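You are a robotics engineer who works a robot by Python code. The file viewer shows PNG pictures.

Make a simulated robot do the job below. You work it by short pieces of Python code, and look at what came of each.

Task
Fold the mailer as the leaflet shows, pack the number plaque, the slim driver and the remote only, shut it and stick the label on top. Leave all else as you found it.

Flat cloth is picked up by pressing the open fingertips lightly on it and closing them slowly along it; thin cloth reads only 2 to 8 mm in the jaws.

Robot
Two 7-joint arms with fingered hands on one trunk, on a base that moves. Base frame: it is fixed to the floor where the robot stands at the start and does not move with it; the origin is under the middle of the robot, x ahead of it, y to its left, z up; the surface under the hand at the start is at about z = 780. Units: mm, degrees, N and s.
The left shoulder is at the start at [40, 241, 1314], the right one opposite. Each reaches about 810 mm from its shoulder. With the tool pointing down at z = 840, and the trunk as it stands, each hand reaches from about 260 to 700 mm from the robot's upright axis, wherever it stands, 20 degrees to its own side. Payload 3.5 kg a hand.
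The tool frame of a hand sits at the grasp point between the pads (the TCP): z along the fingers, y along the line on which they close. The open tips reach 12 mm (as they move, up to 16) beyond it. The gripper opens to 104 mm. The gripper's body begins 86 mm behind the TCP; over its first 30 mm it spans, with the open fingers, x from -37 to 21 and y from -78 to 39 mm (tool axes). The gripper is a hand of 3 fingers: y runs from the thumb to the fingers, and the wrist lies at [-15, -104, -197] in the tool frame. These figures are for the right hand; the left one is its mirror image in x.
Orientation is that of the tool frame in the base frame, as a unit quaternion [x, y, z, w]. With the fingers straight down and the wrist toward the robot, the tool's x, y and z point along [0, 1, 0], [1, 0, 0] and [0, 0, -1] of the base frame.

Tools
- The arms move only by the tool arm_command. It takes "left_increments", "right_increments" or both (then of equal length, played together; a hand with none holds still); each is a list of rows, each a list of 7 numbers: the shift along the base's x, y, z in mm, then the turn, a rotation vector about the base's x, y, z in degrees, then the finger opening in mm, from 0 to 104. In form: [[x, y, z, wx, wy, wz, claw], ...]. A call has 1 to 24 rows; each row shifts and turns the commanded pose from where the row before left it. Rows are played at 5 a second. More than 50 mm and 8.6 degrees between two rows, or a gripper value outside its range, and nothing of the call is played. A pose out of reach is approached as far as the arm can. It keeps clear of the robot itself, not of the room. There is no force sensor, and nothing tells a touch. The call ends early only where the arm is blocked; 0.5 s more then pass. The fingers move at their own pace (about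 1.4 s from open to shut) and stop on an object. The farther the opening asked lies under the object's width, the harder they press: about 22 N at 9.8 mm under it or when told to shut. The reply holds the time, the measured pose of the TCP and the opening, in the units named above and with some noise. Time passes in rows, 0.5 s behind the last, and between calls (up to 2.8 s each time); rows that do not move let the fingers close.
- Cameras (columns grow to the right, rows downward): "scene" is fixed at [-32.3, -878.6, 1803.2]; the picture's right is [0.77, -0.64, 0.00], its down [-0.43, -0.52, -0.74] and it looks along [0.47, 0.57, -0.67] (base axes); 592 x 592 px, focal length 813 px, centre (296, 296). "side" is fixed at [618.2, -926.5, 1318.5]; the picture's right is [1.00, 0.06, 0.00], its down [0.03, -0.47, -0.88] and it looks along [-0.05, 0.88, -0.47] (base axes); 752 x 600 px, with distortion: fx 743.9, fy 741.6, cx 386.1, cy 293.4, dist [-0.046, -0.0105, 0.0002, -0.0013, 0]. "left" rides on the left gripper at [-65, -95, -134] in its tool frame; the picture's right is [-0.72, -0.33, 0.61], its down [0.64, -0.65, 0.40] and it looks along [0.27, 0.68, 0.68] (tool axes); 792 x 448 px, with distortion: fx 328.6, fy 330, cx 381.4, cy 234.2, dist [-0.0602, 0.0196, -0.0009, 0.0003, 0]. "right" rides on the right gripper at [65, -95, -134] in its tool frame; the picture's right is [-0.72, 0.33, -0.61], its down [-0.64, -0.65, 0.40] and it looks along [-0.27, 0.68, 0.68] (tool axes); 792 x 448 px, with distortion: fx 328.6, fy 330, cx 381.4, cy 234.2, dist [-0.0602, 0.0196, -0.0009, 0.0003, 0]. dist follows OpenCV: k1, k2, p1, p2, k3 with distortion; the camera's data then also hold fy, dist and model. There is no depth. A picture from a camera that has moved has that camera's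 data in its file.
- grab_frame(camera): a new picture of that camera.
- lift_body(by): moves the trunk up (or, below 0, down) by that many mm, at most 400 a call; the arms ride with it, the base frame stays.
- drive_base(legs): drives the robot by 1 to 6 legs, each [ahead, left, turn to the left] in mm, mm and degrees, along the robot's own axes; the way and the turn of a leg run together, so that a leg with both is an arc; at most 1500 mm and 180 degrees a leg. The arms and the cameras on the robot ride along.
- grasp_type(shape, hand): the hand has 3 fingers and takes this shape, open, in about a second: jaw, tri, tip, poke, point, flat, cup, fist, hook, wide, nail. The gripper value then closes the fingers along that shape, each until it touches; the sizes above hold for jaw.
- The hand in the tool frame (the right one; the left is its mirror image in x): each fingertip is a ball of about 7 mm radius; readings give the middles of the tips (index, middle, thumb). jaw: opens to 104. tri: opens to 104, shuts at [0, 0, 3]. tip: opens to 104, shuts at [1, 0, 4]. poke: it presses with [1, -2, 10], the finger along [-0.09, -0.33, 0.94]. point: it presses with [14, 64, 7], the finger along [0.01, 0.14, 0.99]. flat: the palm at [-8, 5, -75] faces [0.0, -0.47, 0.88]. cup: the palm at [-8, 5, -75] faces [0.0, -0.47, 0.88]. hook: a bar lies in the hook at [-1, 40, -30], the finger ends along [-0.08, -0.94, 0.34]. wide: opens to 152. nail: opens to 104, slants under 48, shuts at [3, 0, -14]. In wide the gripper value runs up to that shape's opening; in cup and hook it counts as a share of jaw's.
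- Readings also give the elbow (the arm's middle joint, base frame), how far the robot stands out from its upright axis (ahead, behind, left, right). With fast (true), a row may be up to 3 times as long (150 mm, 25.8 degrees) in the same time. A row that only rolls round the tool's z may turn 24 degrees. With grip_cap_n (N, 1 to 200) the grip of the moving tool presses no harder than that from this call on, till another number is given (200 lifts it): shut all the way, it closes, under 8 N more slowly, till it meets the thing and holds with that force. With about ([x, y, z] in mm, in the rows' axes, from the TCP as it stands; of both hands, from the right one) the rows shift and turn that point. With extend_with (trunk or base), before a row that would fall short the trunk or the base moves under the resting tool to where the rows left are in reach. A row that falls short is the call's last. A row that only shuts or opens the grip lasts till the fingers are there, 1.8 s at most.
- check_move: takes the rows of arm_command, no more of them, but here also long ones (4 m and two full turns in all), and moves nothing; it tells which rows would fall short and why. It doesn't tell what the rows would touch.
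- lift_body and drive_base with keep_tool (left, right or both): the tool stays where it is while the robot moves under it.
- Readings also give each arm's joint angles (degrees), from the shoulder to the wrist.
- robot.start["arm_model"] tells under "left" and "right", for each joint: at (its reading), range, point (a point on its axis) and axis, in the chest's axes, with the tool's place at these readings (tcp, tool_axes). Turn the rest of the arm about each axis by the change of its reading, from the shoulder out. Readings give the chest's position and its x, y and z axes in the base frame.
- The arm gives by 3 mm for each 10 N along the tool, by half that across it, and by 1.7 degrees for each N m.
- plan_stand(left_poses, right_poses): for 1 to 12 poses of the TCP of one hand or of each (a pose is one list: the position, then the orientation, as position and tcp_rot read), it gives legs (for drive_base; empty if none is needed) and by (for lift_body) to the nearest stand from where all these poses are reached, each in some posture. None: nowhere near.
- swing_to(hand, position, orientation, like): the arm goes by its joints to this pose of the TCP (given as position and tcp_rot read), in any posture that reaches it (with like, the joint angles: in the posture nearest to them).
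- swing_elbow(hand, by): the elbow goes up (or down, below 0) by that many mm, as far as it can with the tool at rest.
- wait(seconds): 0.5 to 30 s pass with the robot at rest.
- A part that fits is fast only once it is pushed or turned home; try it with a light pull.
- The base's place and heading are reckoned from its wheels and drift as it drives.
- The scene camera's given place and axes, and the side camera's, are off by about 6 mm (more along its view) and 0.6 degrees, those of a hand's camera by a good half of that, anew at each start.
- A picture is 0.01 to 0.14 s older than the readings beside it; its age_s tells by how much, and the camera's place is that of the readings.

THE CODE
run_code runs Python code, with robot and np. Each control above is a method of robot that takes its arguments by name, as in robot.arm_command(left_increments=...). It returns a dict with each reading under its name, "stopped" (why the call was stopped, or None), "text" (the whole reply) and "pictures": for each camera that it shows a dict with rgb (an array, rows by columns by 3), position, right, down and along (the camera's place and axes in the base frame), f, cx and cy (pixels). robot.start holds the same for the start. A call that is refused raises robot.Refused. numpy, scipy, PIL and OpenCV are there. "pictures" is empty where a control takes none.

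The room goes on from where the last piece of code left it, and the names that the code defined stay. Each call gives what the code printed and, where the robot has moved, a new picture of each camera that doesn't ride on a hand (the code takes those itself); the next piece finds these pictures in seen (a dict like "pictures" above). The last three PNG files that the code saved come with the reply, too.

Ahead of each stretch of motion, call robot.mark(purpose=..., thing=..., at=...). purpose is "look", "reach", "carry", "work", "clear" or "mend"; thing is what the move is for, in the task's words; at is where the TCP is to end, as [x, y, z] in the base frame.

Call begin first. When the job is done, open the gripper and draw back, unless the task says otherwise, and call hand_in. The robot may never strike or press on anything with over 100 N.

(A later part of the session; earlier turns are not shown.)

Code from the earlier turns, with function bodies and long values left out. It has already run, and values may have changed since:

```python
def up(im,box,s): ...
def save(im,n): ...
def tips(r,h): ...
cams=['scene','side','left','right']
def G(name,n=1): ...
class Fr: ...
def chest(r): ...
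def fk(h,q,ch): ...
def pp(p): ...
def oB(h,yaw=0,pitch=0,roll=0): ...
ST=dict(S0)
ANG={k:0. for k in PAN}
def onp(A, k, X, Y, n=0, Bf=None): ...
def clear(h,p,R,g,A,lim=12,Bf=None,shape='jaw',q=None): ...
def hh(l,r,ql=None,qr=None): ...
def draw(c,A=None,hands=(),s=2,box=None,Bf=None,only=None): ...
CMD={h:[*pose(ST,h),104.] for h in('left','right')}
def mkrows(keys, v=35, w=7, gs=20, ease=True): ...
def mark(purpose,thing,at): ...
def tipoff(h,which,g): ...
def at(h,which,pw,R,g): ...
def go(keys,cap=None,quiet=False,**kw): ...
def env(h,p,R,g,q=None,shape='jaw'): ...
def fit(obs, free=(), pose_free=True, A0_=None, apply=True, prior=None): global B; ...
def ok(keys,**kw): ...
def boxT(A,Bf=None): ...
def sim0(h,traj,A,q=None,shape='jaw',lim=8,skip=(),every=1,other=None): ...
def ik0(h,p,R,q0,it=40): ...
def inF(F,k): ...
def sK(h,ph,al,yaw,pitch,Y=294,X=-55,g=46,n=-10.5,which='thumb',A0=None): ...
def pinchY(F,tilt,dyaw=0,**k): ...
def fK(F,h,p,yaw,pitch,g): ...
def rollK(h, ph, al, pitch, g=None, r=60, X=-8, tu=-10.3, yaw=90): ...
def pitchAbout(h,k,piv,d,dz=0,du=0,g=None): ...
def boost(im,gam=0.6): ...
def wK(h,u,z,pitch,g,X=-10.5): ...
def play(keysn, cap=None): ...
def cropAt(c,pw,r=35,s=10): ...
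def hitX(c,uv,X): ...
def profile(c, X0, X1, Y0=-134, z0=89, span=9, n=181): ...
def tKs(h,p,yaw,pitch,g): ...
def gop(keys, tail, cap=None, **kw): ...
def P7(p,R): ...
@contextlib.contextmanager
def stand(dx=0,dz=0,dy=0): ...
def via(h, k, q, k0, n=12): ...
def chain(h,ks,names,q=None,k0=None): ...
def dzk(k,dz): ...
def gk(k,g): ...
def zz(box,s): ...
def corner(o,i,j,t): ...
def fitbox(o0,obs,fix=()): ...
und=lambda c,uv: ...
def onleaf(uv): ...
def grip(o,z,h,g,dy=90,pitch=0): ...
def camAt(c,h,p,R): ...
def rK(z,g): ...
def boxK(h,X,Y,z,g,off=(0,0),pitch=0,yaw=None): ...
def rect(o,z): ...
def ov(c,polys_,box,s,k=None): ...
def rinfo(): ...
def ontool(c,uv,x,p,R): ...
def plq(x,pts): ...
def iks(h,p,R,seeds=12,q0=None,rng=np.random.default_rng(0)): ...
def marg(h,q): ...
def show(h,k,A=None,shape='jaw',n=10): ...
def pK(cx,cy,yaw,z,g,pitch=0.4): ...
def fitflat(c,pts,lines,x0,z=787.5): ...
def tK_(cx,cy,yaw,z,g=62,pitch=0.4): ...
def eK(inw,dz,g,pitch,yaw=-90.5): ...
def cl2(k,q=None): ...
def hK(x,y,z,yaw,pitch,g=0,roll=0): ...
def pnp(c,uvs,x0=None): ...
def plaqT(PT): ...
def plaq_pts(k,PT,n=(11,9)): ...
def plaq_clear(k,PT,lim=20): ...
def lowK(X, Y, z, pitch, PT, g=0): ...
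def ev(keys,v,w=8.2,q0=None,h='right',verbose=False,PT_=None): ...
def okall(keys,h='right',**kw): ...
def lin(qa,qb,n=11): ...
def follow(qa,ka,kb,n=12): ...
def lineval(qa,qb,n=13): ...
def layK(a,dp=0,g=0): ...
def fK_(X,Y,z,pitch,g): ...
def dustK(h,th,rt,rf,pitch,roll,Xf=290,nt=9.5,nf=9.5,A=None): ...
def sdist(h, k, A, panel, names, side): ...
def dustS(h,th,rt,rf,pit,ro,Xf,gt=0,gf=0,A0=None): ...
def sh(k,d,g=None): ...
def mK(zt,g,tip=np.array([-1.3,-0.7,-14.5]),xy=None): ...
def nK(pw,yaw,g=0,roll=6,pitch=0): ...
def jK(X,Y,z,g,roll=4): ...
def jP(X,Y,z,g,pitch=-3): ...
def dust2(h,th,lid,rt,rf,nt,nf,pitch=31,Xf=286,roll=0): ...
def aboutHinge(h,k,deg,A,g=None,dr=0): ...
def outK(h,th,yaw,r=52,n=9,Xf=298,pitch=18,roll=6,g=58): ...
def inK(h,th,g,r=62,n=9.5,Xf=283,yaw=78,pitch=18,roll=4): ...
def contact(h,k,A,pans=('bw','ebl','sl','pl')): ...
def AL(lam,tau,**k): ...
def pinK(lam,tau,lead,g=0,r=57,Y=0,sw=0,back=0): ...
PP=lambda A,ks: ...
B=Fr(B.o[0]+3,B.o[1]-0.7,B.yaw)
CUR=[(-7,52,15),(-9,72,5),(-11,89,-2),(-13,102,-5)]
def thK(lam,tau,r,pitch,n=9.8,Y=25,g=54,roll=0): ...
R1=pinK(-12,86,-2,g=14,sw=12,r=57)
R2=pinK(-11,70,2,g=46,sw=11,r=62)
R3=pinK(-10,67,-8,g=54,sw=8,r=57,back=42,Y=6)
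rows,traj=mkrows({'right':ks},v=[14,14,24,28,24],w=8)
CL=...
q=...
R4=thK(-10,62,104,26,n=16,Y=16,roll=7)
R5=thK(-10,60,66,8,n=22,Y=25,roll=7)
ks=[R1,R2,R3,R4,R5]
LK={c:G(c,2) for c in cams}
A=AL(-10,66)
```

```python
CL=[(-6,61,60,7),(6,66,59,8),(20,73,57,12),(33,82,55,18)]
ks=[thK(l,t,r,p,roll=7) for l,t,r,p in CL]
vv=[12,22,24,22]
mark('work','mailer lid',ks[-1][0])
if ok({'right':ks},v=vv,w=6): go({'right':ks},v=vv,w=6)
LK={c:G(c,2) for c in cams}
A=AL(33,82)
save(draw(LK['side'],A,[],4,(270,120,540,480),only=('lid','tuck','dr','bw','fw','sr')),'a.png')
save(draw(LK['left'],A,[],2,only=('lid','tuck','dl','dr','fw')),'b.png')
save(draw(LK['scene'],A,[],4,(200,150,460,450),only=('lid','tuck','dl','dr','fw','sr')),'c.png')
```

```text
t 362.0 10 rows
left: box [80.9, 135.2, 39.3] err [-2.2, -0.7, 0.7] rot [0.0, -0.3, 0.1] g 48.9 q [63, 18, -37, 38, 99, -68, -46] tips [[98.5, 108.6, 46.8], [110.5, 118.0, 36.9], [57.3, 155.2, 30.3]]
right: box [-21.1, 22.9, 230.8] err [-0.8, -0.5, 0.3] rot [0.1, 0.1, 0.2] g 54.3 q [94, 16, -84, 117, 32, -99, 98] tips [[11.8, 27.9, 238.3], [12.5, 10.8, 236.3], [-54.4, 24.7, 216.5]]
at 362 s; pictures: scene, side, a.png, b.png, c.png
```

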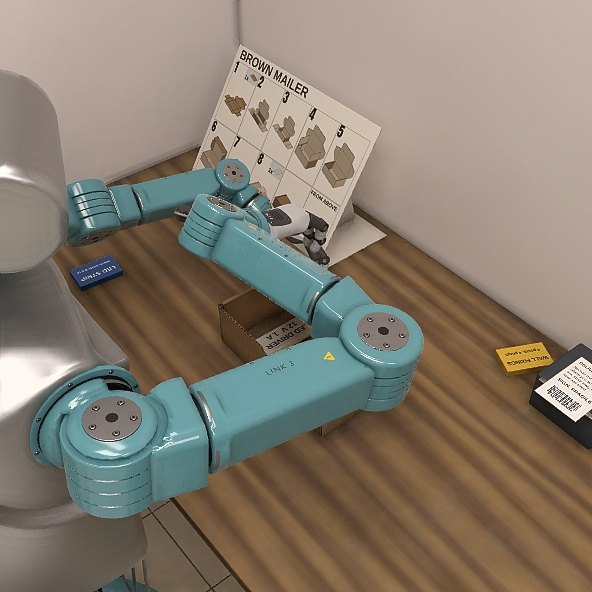

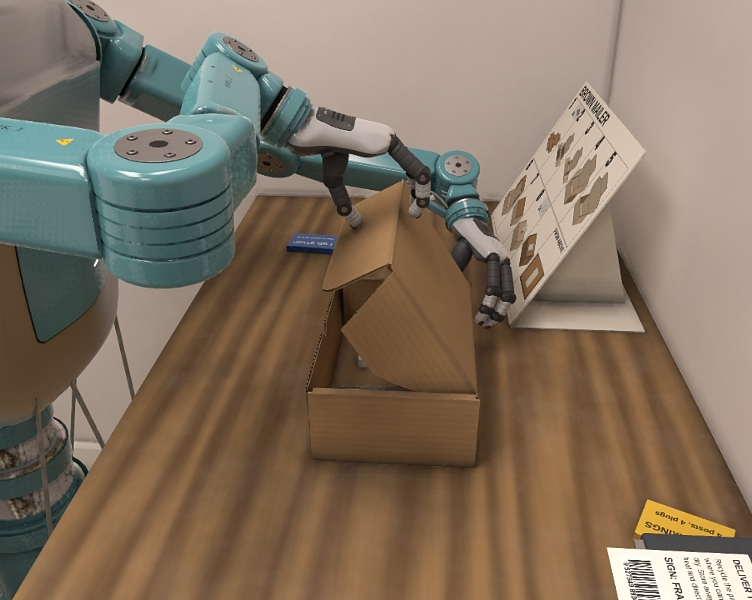

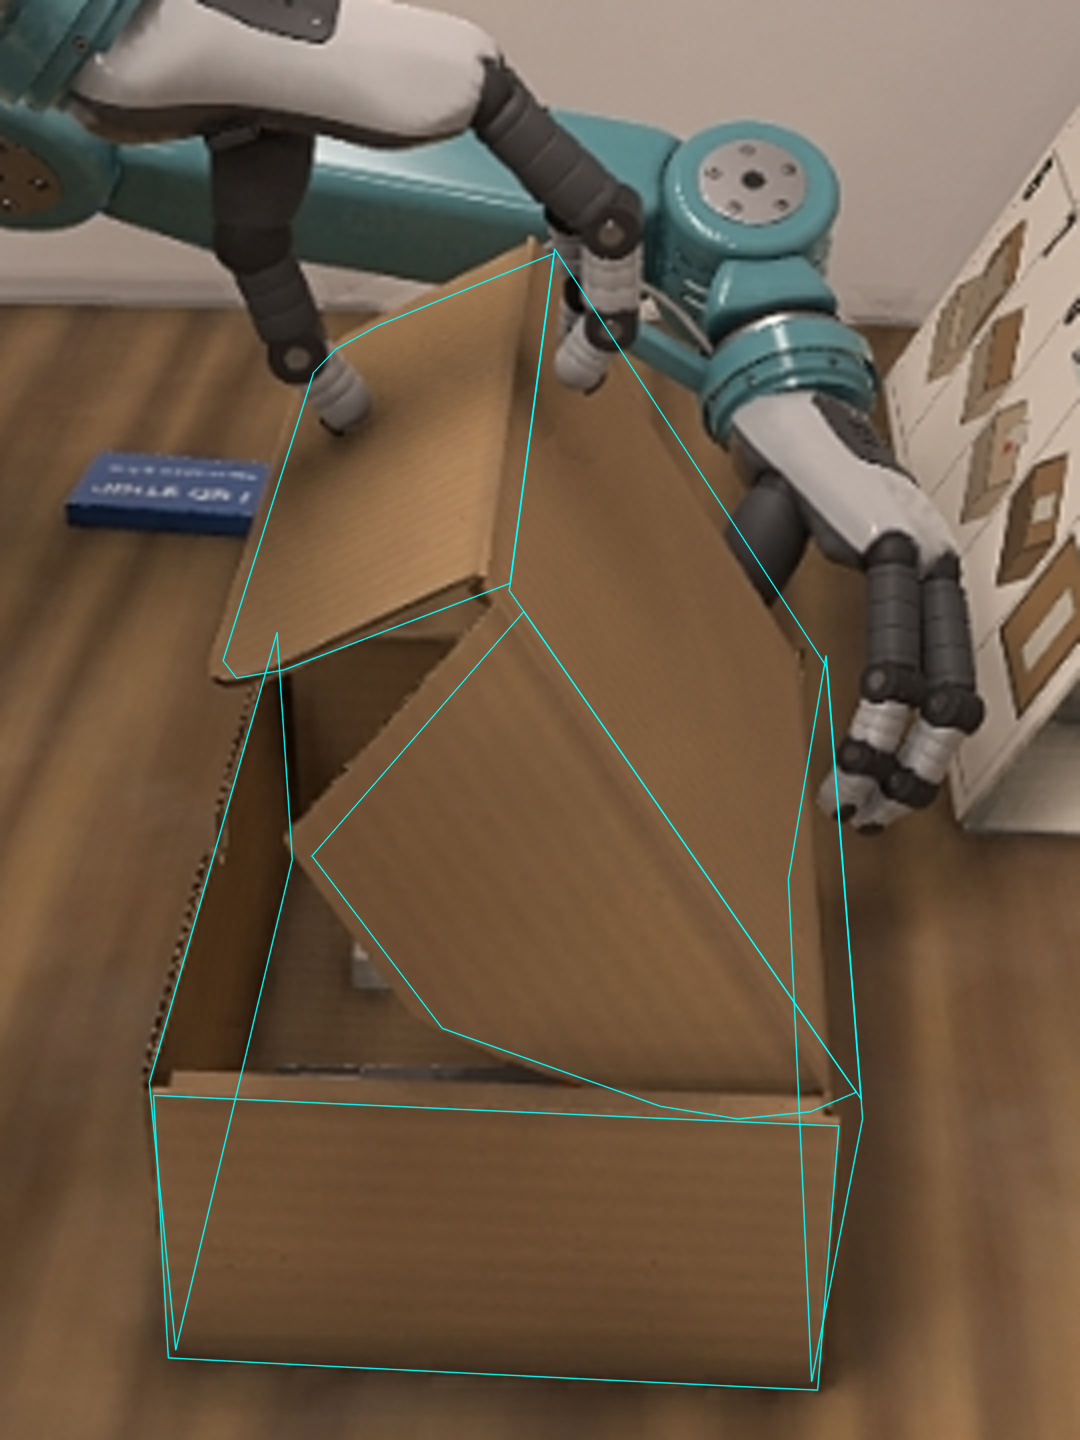

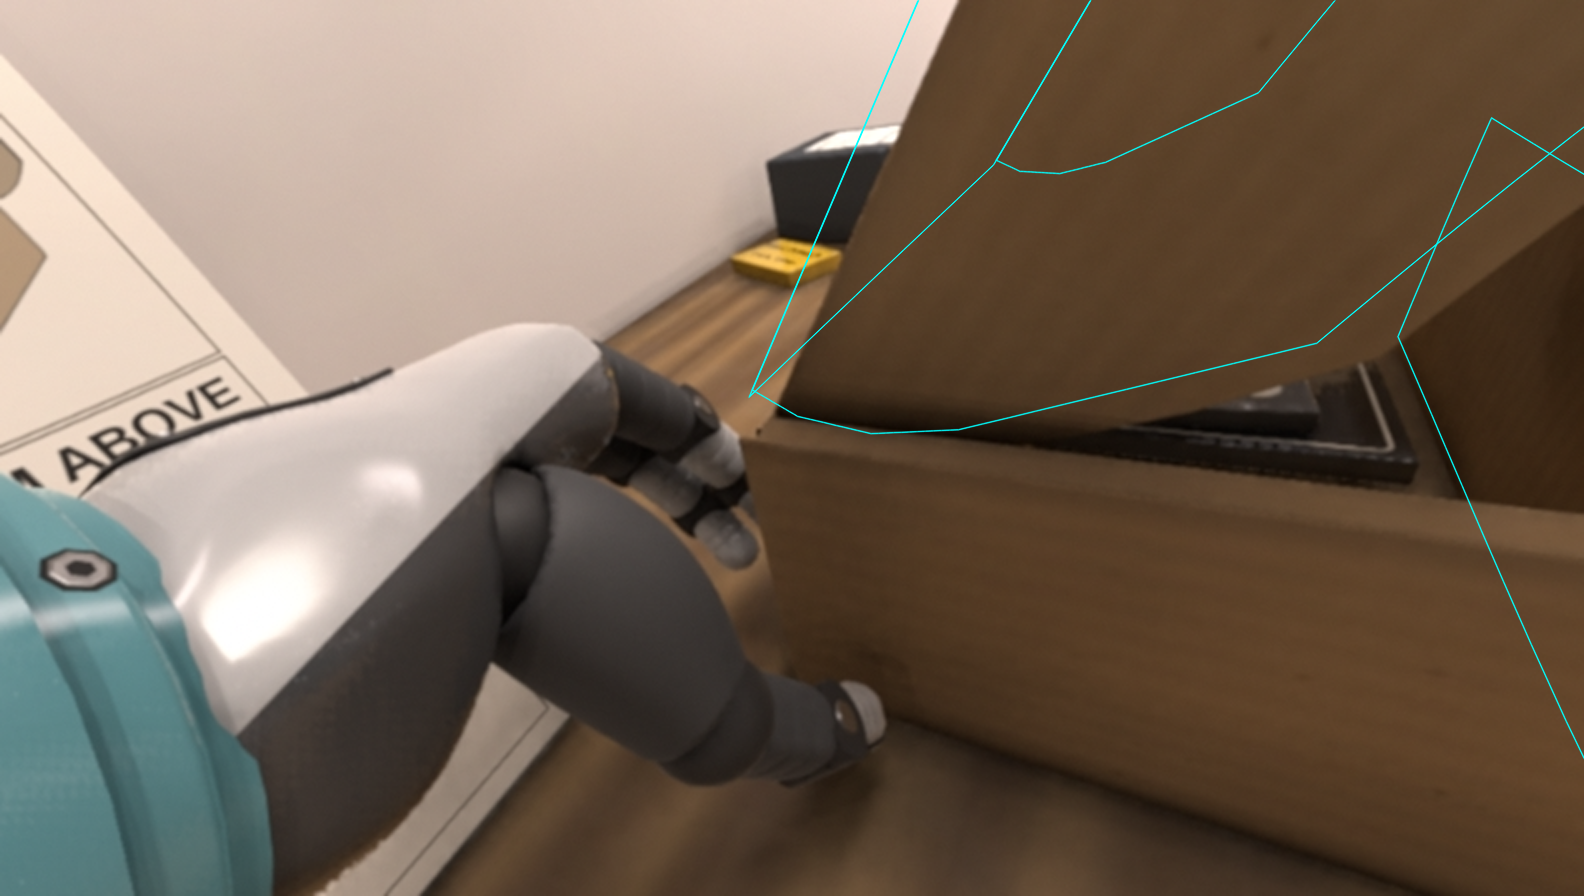

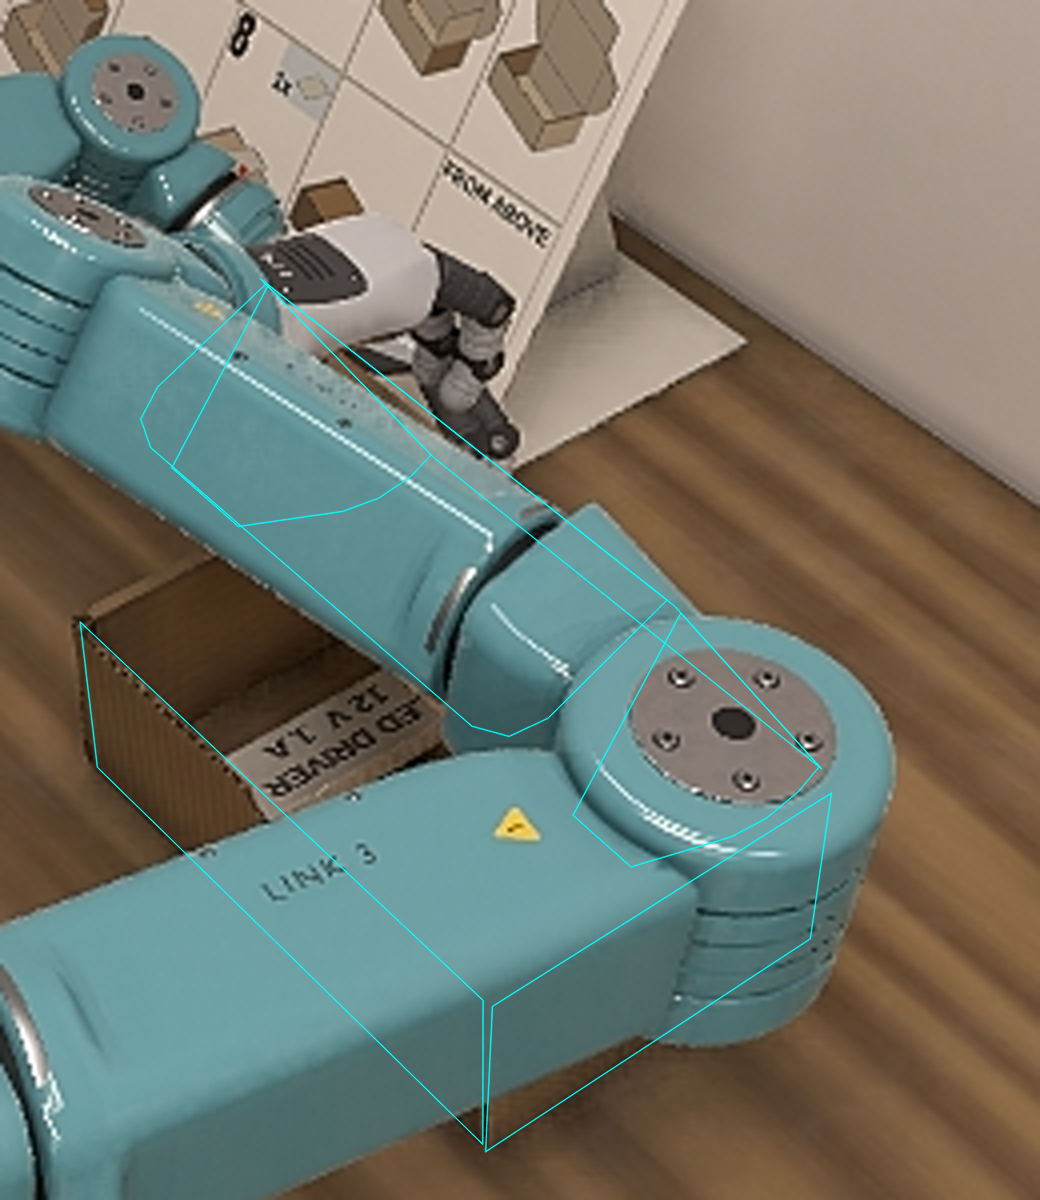

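```python
Z=zz((270,120,540,480),4)
obs=[('side','lid',344.5,-122,0,Z(491,597)),('side','tuck',344.5,118,-1.5,Z(533,240)),('side','tuck',344.5,-118,-1.5,Z(480,577)),('side','lid',174.5,-122,-1.5,Z(829,1088)),('side','lid',174.5,122,-1.5,Z(802,652)),('side','dr',309.5,-202,0,Z(285,836)),('side','tuck',425,-98,-1.5,Z(210,668))]
Bf,a=fit(obs,['bw','lid','tuck','dr'],pose_free=False,A0_=AL(33,82),apply=False)
print('lam',a['lid']+a['bw']-90)
T=boxT(a); th=tips(ST,'right')
for t,nm in zip(th,('lid','lid','tuck')): print(pp((t-T[nm][:3,3])@T[nm][:3,:3]-[344.5,0,1.5]))
save(draw(LK['side'],a,[],4,(270,120,540,480),only=('lid','tuck','dr','bw','fw','sr')),'a.png')
save(draw(LK['right'],a,[],2,only=('lid','tuck','dl','fw')),'b.png')
```

```text
pose [592.2, -171.9, -0.6] {'bw': 90.6, 'lid': 31.3, 'tuck': 87.9, 'dr': 89.4} res [4.3, 0.5, 2.1, 1.7, 2.9, 0.3, 0.3]
lam 31.885304444412455
[-4.7, 27.9, -16.0]
[-6.8, 10.8, -15.5]
[52.1, 24.7, -9.8]
at 362 s; pictures: a.png, b.png
```

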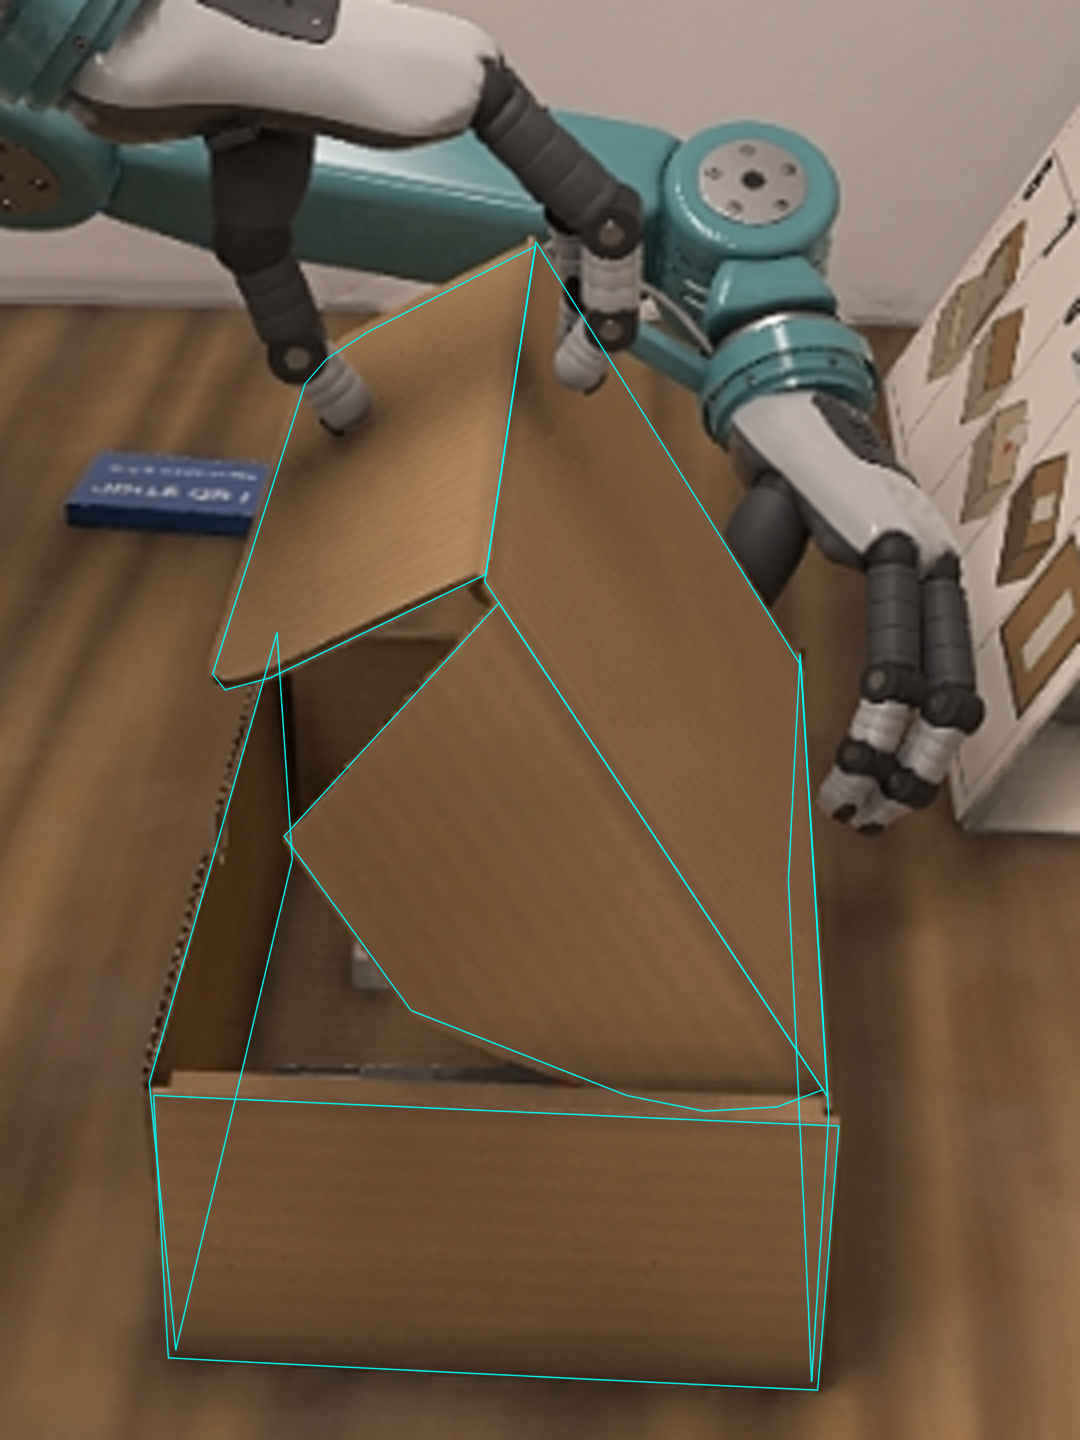

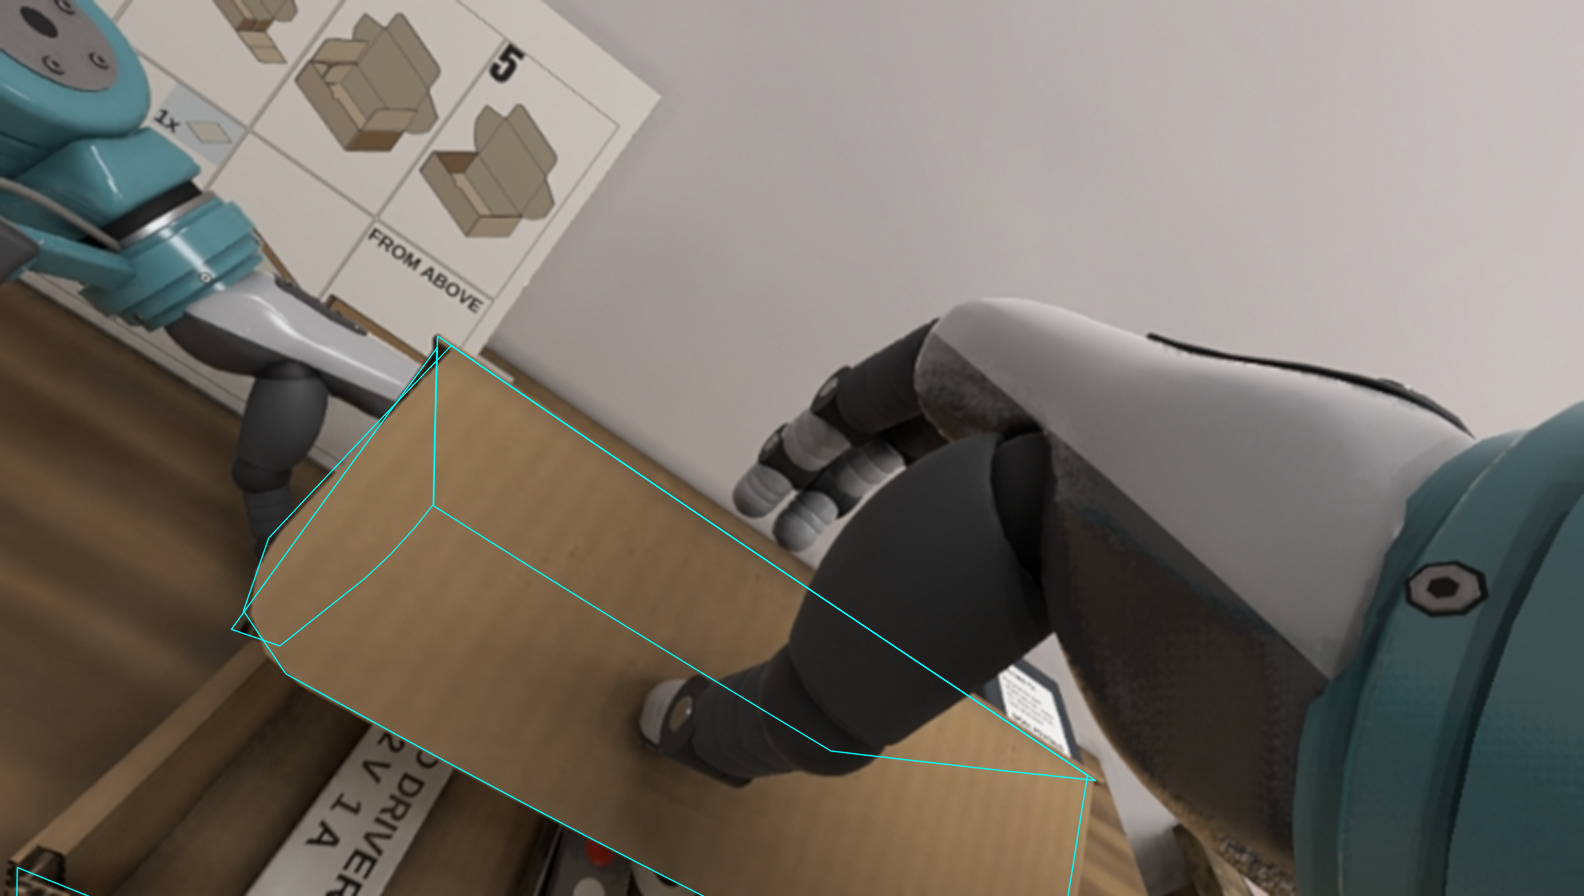

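```python
ANG['bw']=90.6; ANG['dr']=89.5
def thK2(lam,tau,r,gap=1.0,Y=25,g=54,roll=7,n=9.8):
    T=boxT(AL(lam,tau))['lid']
    def f(p):
        k=thK(lam,tau,r,p,n,Y,g,roll); t=k[0]+k[1]@tipoff('right','middle',g)
        return -((t-T[:3,3])@T[:3,:3])[2]+1.5-8.8-gap
    from scipy.optimize import brentq
    p=brentq(f,-20,70); return thK(lam,tau,r,p,n,Y,g,roll),p
ks=[]
for l,t,r,gp in ((42,95,51,4),(50,100.5,50,2),(57,103.5,50,1)):
    k,p=thK2(l,t,r,gp); ks.append(k); print(round(p,1),pp(B.l(k[0])),pp(B.l(onp(AL(l,t),'tuck',425,0,0))))
rows,traj=mkrows({'right':ks},v=15,w=5)
sim0('right',traj['right'],AL(57,103.5),lim=15,skip=('lid','tuck'))
mark('work','mailer lid',ks[-1][0])
if ok({'right':ks},v=15,w=5): go({'right':ks},v=15,w=5)
LK={c:G(c,3) for c in cams}
A=AL(57,103.5)
save(draw(LK['side'],A,[],5,(280,220,520,480),only=('lid','tuck','dr','bw','fw','sr')),'a.png')
save(up(LK['side']['rgb'],(280,220,520,480),5),'b.png')
save(draw(LK['right'],A,[],2,only=('lid','tuck','fw')),'c.png')
```

```text
Traceback (most recent call last):
  File "code266", line 12, in <module>
    k,p=thK2(l,t,r,gp); ks.append(k); print(round(p,1),pp(B.l(k[0])),pp(B.l(onp(AL(l,t),'tuck',425,0,0))))
        ~~~~^^^^^^^^^^
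  File "code266", line 9, in thK2
    p=brentq(f,-20,70); return thK(lam,tau,r,p,n,Y,g,roll),p
ValueError: f(a) and f(b) must have different signs
at 362 s; pictures: none, as the robot has not moved
```

```python
from scipy.optimize import brentq
def thK2(lam,tau,r,gap=1.0,Y=25,g=54,roll=7,n=9.8):
    T=boxT(AL(lam,tau))['lid']
    def f(p):
        k=thK(lam,tau,r,p,n,Y,g,roll); t=k[0]+k[1]@tipoff('right','middle',g)
        return -((t-T[:3,3])@T[:3,:3])[2]+1.5-8.8-gap
    p=brentq(f,lam-80,lam); return thK(lam,tau,r,p,n,Y,g,roll),p
ks=[]
for l,t,r,gp in ((42,95,51,4),(50,100.5,50,2),(57,103.5,50,1)):
    k,p=thK2(l,t,r,gp); ks.append(k); print(round(p,1),pp(B.l(k[0])),pp(B.l(onp(AL(l,t),'tuck',425,0,0))))
rows,traj=mkrows({'right':ks},v=15,w=5)
sim0('right',traj['right'],AL(57,103.5),lim=15,skip=('lid','tuck'))
```

```text
25.7 [-40.1, 22.9, 202.5] [-83.1, -0.0, 157.0]
27.6 [-48.3, 22.8, 178.4] [-84.3, -0.0, 128.7]
32.8 [-55.3, 22.4, 159.1] [-83.9, -0.0, 106.2]
1 [-26, 23, 225] [94, 15, -86, 119, 28, -101, 100] 0 elb [439, -456, 1130] {} {} 
2 [-34, 23, 214] [93, 15, -90, 122, 23, -103, 103] 0 elb [439, -453, 1122] {} {} 
3 [-40, 23, 203] [91, 14, -93, 123, 19, -105, 105] 0 elb [439, -450, 1115] {} {} 
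4 [-44, 23, 191] [90, 14, -95, 123, 16, -105, 107] 0 elb [438, -448, 1108] {} {} 
5 [-48, 23, 179] [89, 13, -97, 123, 13, -106, 108] 0 elb [437, -446, 1100] {} {} 
6 [-53, 23, 166] [88, 12, -101, 124, 8, -108, 110] 0 elb [435, -441, 1091] {} {} 
7 [-55, 22, 159] [87, 11, -104, 123, 4, -109, 112] 0 elb [434, -437, 1086] {'chest': (35, 'wrist')} {}
at 362 s; pictures: none, as the robot has not moved
```

```python
ks=[]
for l,t,r,gp in ((42,95,50.5,4),(50,100.5,49,2),(57,103.5,48,1)):
    k,p=thK2(l,t,r,gp,roll=9); ks.append(k); print(round(p,1),pp(B.l(k[0])))
mark('work','mailer lid',ks[-1][0])
if ok({'right':ks},v=15,w=5): go({'right':ks},v=15,w=5)
LK={c:G(c,3) for c in cams}
A=AL(57,103.5)
save(draw(LK['side'],A,[],5,(280,220,520,480),only=('lid','tuck','dr','bw','fw','sr')),'a.png')
save(up(LK['side']['rgb'],(280,220,520,480),5),'b.png')
save(draw(LK['right'],A,[],2,only=('lid','tuck','fw')),'c.png')
```

```text
25.2 [-39.6, 22.3, 202.6]
26.4 [-47.5, 22.2, 178.5]
30.0 [-53.6, 21.9, 159.5]
t 363.8 7 rows
left: box [81.0, 135.3, 39.4] err [-2.1, -0.6, 0.8] rot [0.0, -0.3, 0.1] g 49.2 q [63, 18, -37, 38, 99, -68, -46] tips [[98.6, 108.7, 46.9], [110.6, 118.1, 37.0], [57.4, 155.3, 30.4]]
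right: box [-55.7, 23.0, 159.3] err [-2.1, 1.1, -0.2] rot [0.3, 0.2, 0.1] g 54.1 q [86, 13, -101, 124, 7, -106, 112] tips [[-25.0, 26.6, 173.5], [-24.3, 9.5, 171.0], [-86.8, 26.1, 139.9]]
at 364 s; pictures: scene, side, a.png, b.png, c.png
```

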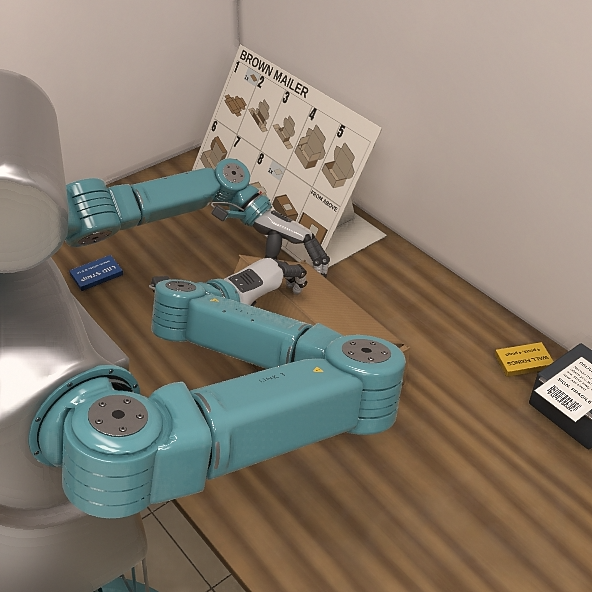

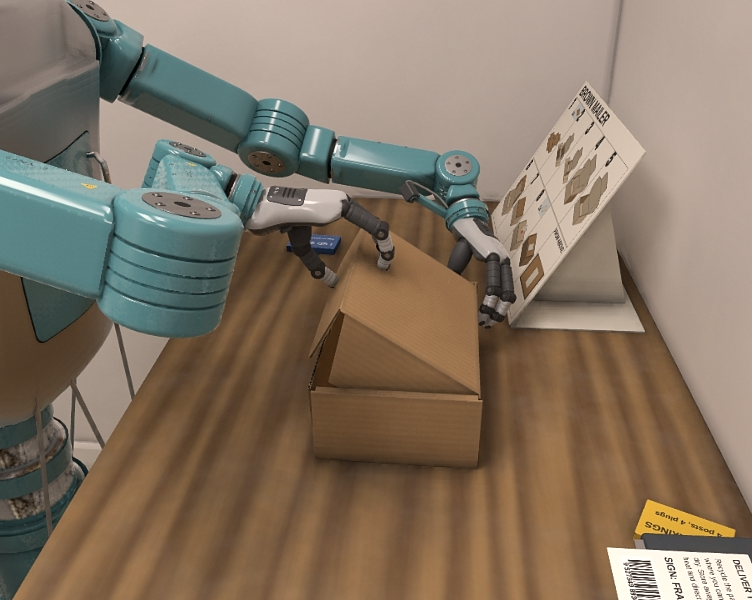

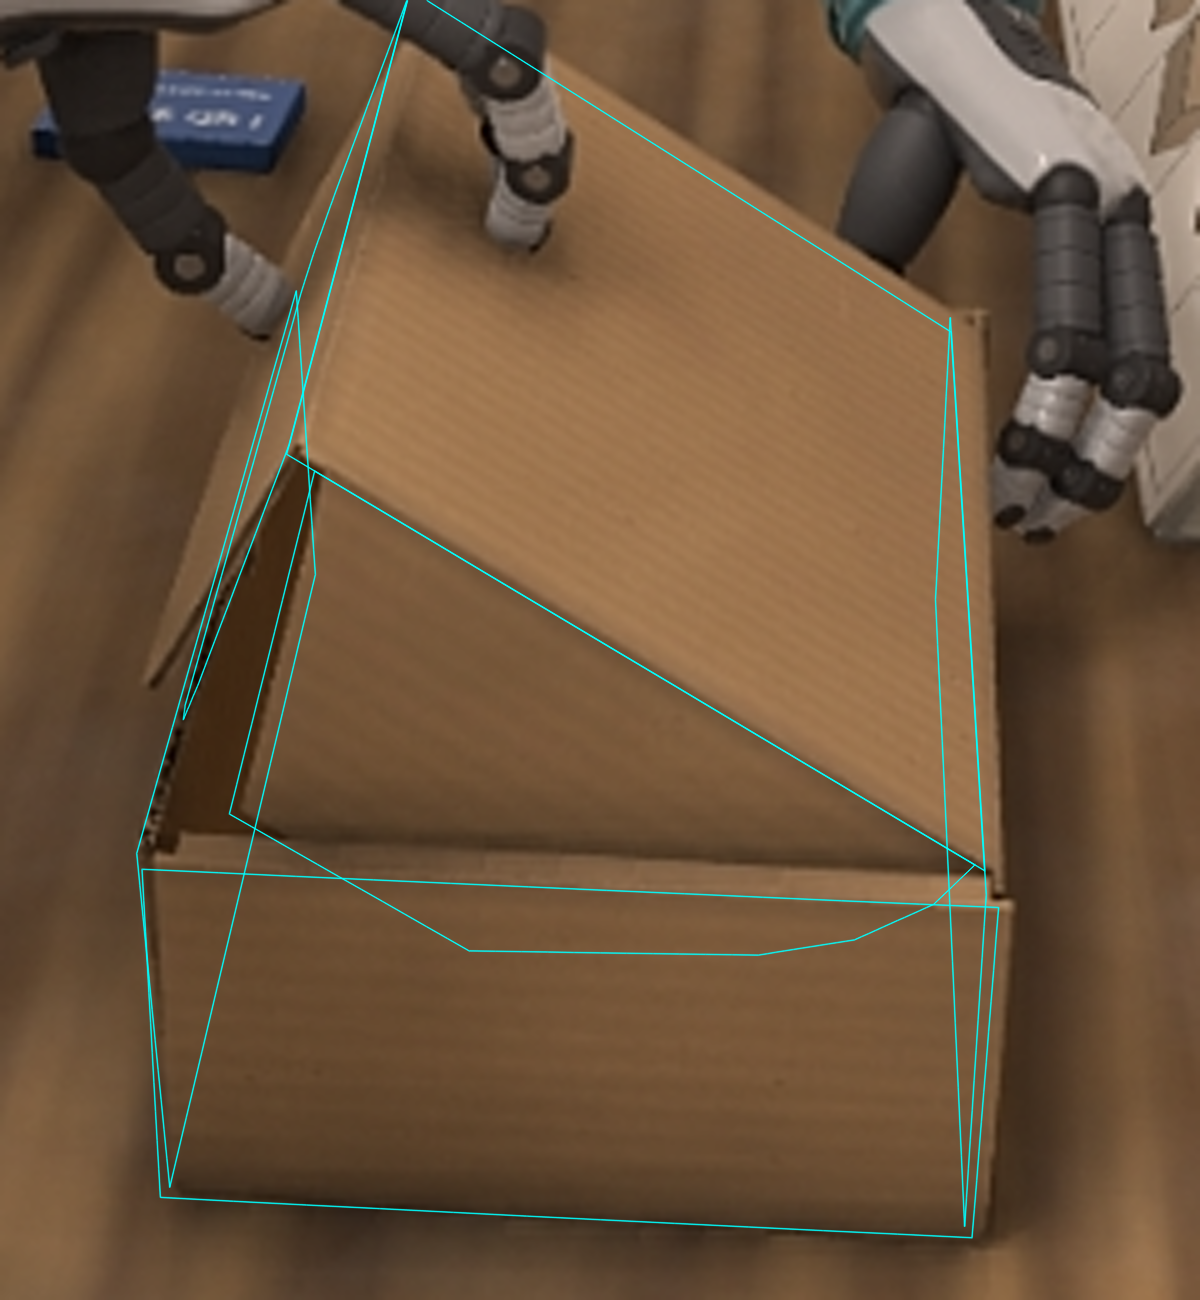

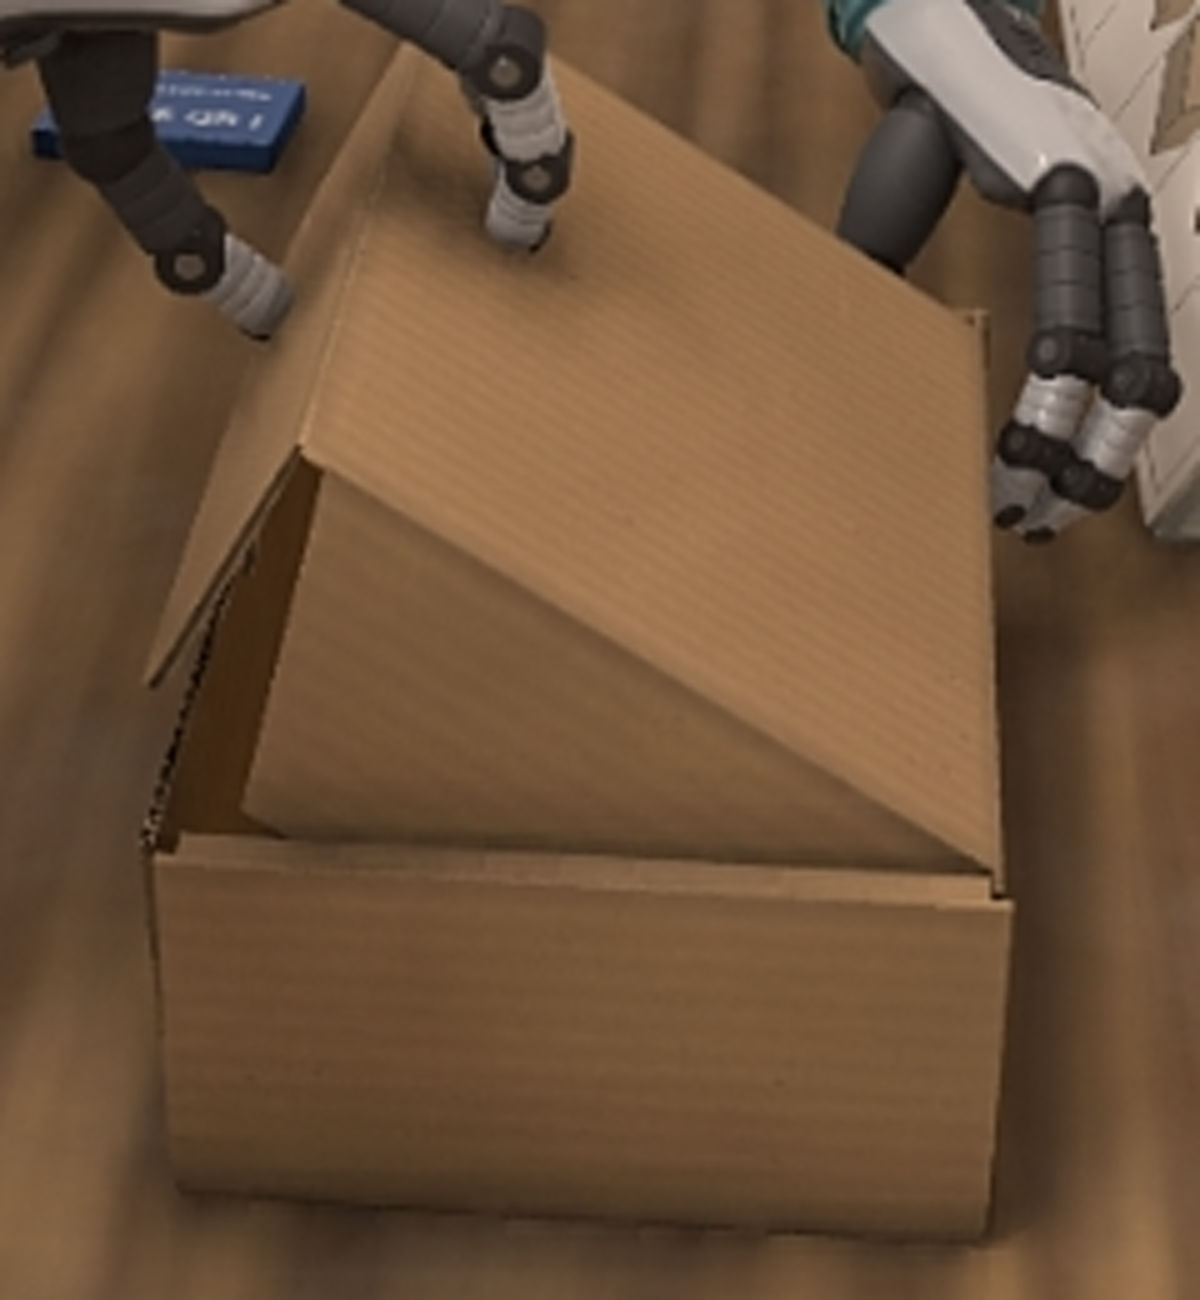

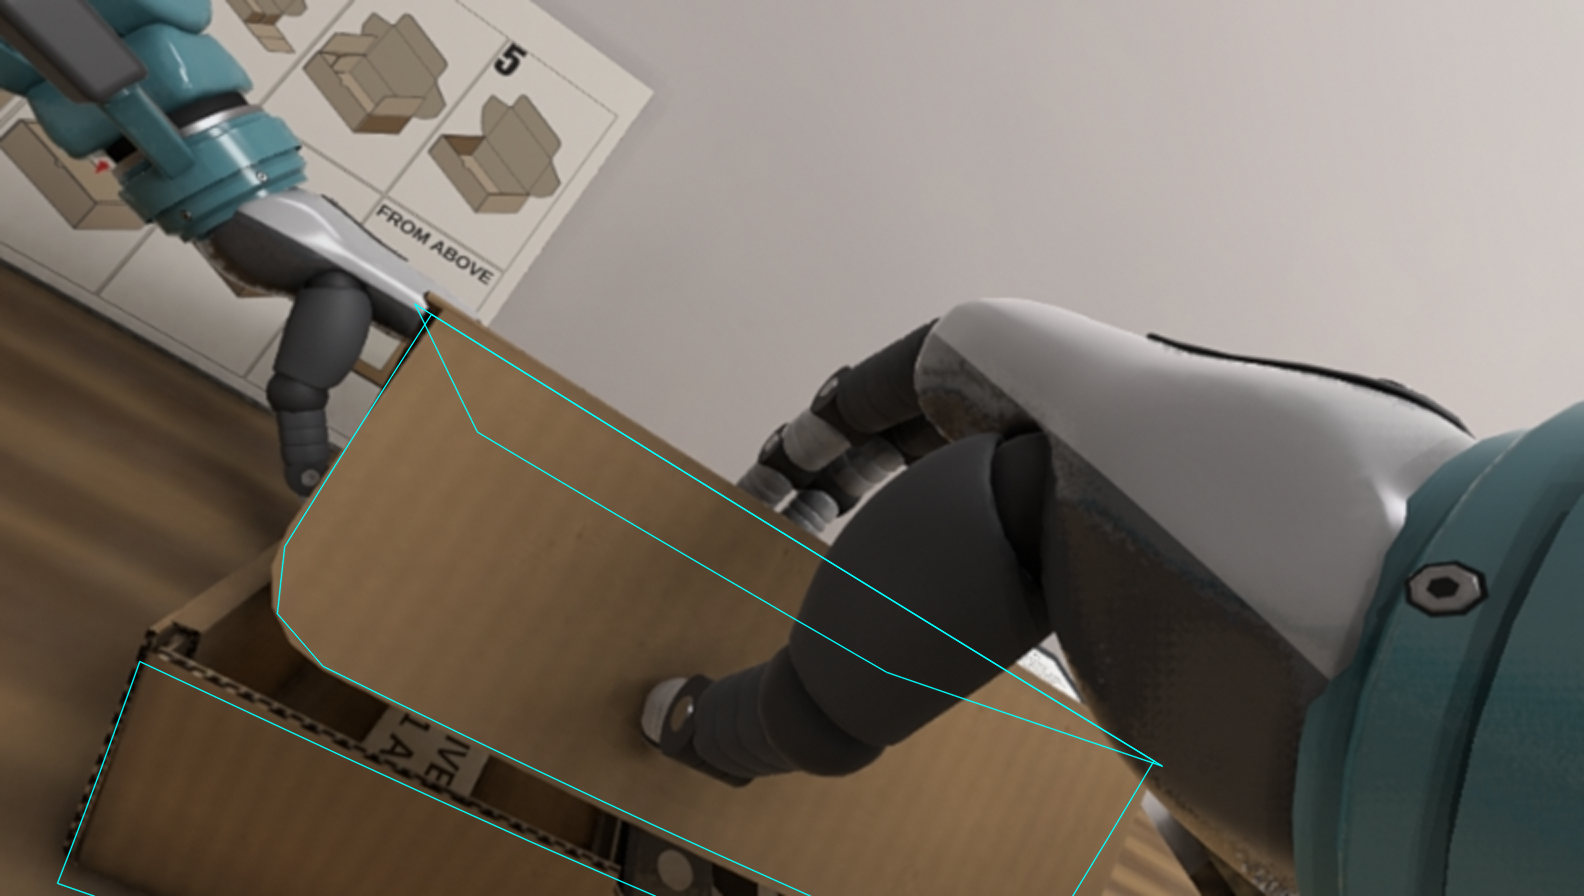

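```python
Z=zz((280,220,520,480),5); Z2=zz((0,0,792,448),2)
obs=[('side','sr',-88,-134,-1.5,Z(180,1190)),('side','sr',88,-134,-1.5,Z(990,1235)),('side','sr',-88,-221.5,-1.5,Z(154,866)),('side','sr',88,-221.5,-1.5,Z(1012,906)),('side','sl',88,221.5,-1.5,Z(985,312)),
('side','lid',344.5,-122,-1.5,Z(305,450)),('side','dr',309.5,-202,-1.5,Z(245,810)),('side','lid',174.5,-122,-1.5,Z(1000,870)),('side','tuck',421,-108,0,Z(150,684)),('side','fw',-175.5,-130.5,0,Z(146,848)),
('right','fw',-175.5,130.5,0,Z2(146,645)),('right','lid',344.5,122,-1.5,Z2(428,294)),('right','tuck',344.5,118,-1.5,Z2(440,315)),('right','tuck',425,98,-1.5,Z2(322,668))]
Bf,a=fit(obs,['bw','lid','tuck','fw'],pose_free=True,A0_=AL(57,98),apply=False)
print('lam',a['lid']+a['bw']-90)
T=boxT(a,Bf); th=tips(ST,'right')
for t,nm in zip(th,('lid','lid','tuck')): print(pp((t-T[nm][:3,3])@T[nm][:3,:3]-[344.5,0,1.5]))
print('tip',pp(Bf.l(onp(a,'tuck',425,0,0,Bf))),'fw top',pp(Bf.l(onp(a,'fw',-175.5,0,1.5,Bf))))
save(draw(LK['side'],a,[],5,(280,220,520,480),Bf,only=('lid','tuck','dr','bw','fw','sr')),'a.png')
save(draw(LK['right'],a,[],4,(0,130,400,448),Bf,only=('lid','tuck','fw','sl')),'b.png')
save(draw(LK['left'],a,[],2,None,Bf,only=('lid','tuck','fw','sl','dl')),'c.png')
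```

```text
pose [597.2, -171.9, -1.2] {'bw': 90.8, 'lid': 56.3, 'tuck': 95.2, 'fw': 86.4} res [2.1, 2.2, 1.2, 1.9, 0.5, 0.5, 1.4, 0.9, 2.2, 0.9, 2.3, 0.2, 4.0, 6.8]
lam 57.0740105024384
[-27.4, 26.2, -7.8]
[-29.5, 9.2, -6.1]
[53.2, 25.0, -11.1]
tip [-94.9, -0.0, 110.7] fw top [-90.5, -0.0, 90.4]
at 364 s; pictures: a.png, b.png, c.png
```

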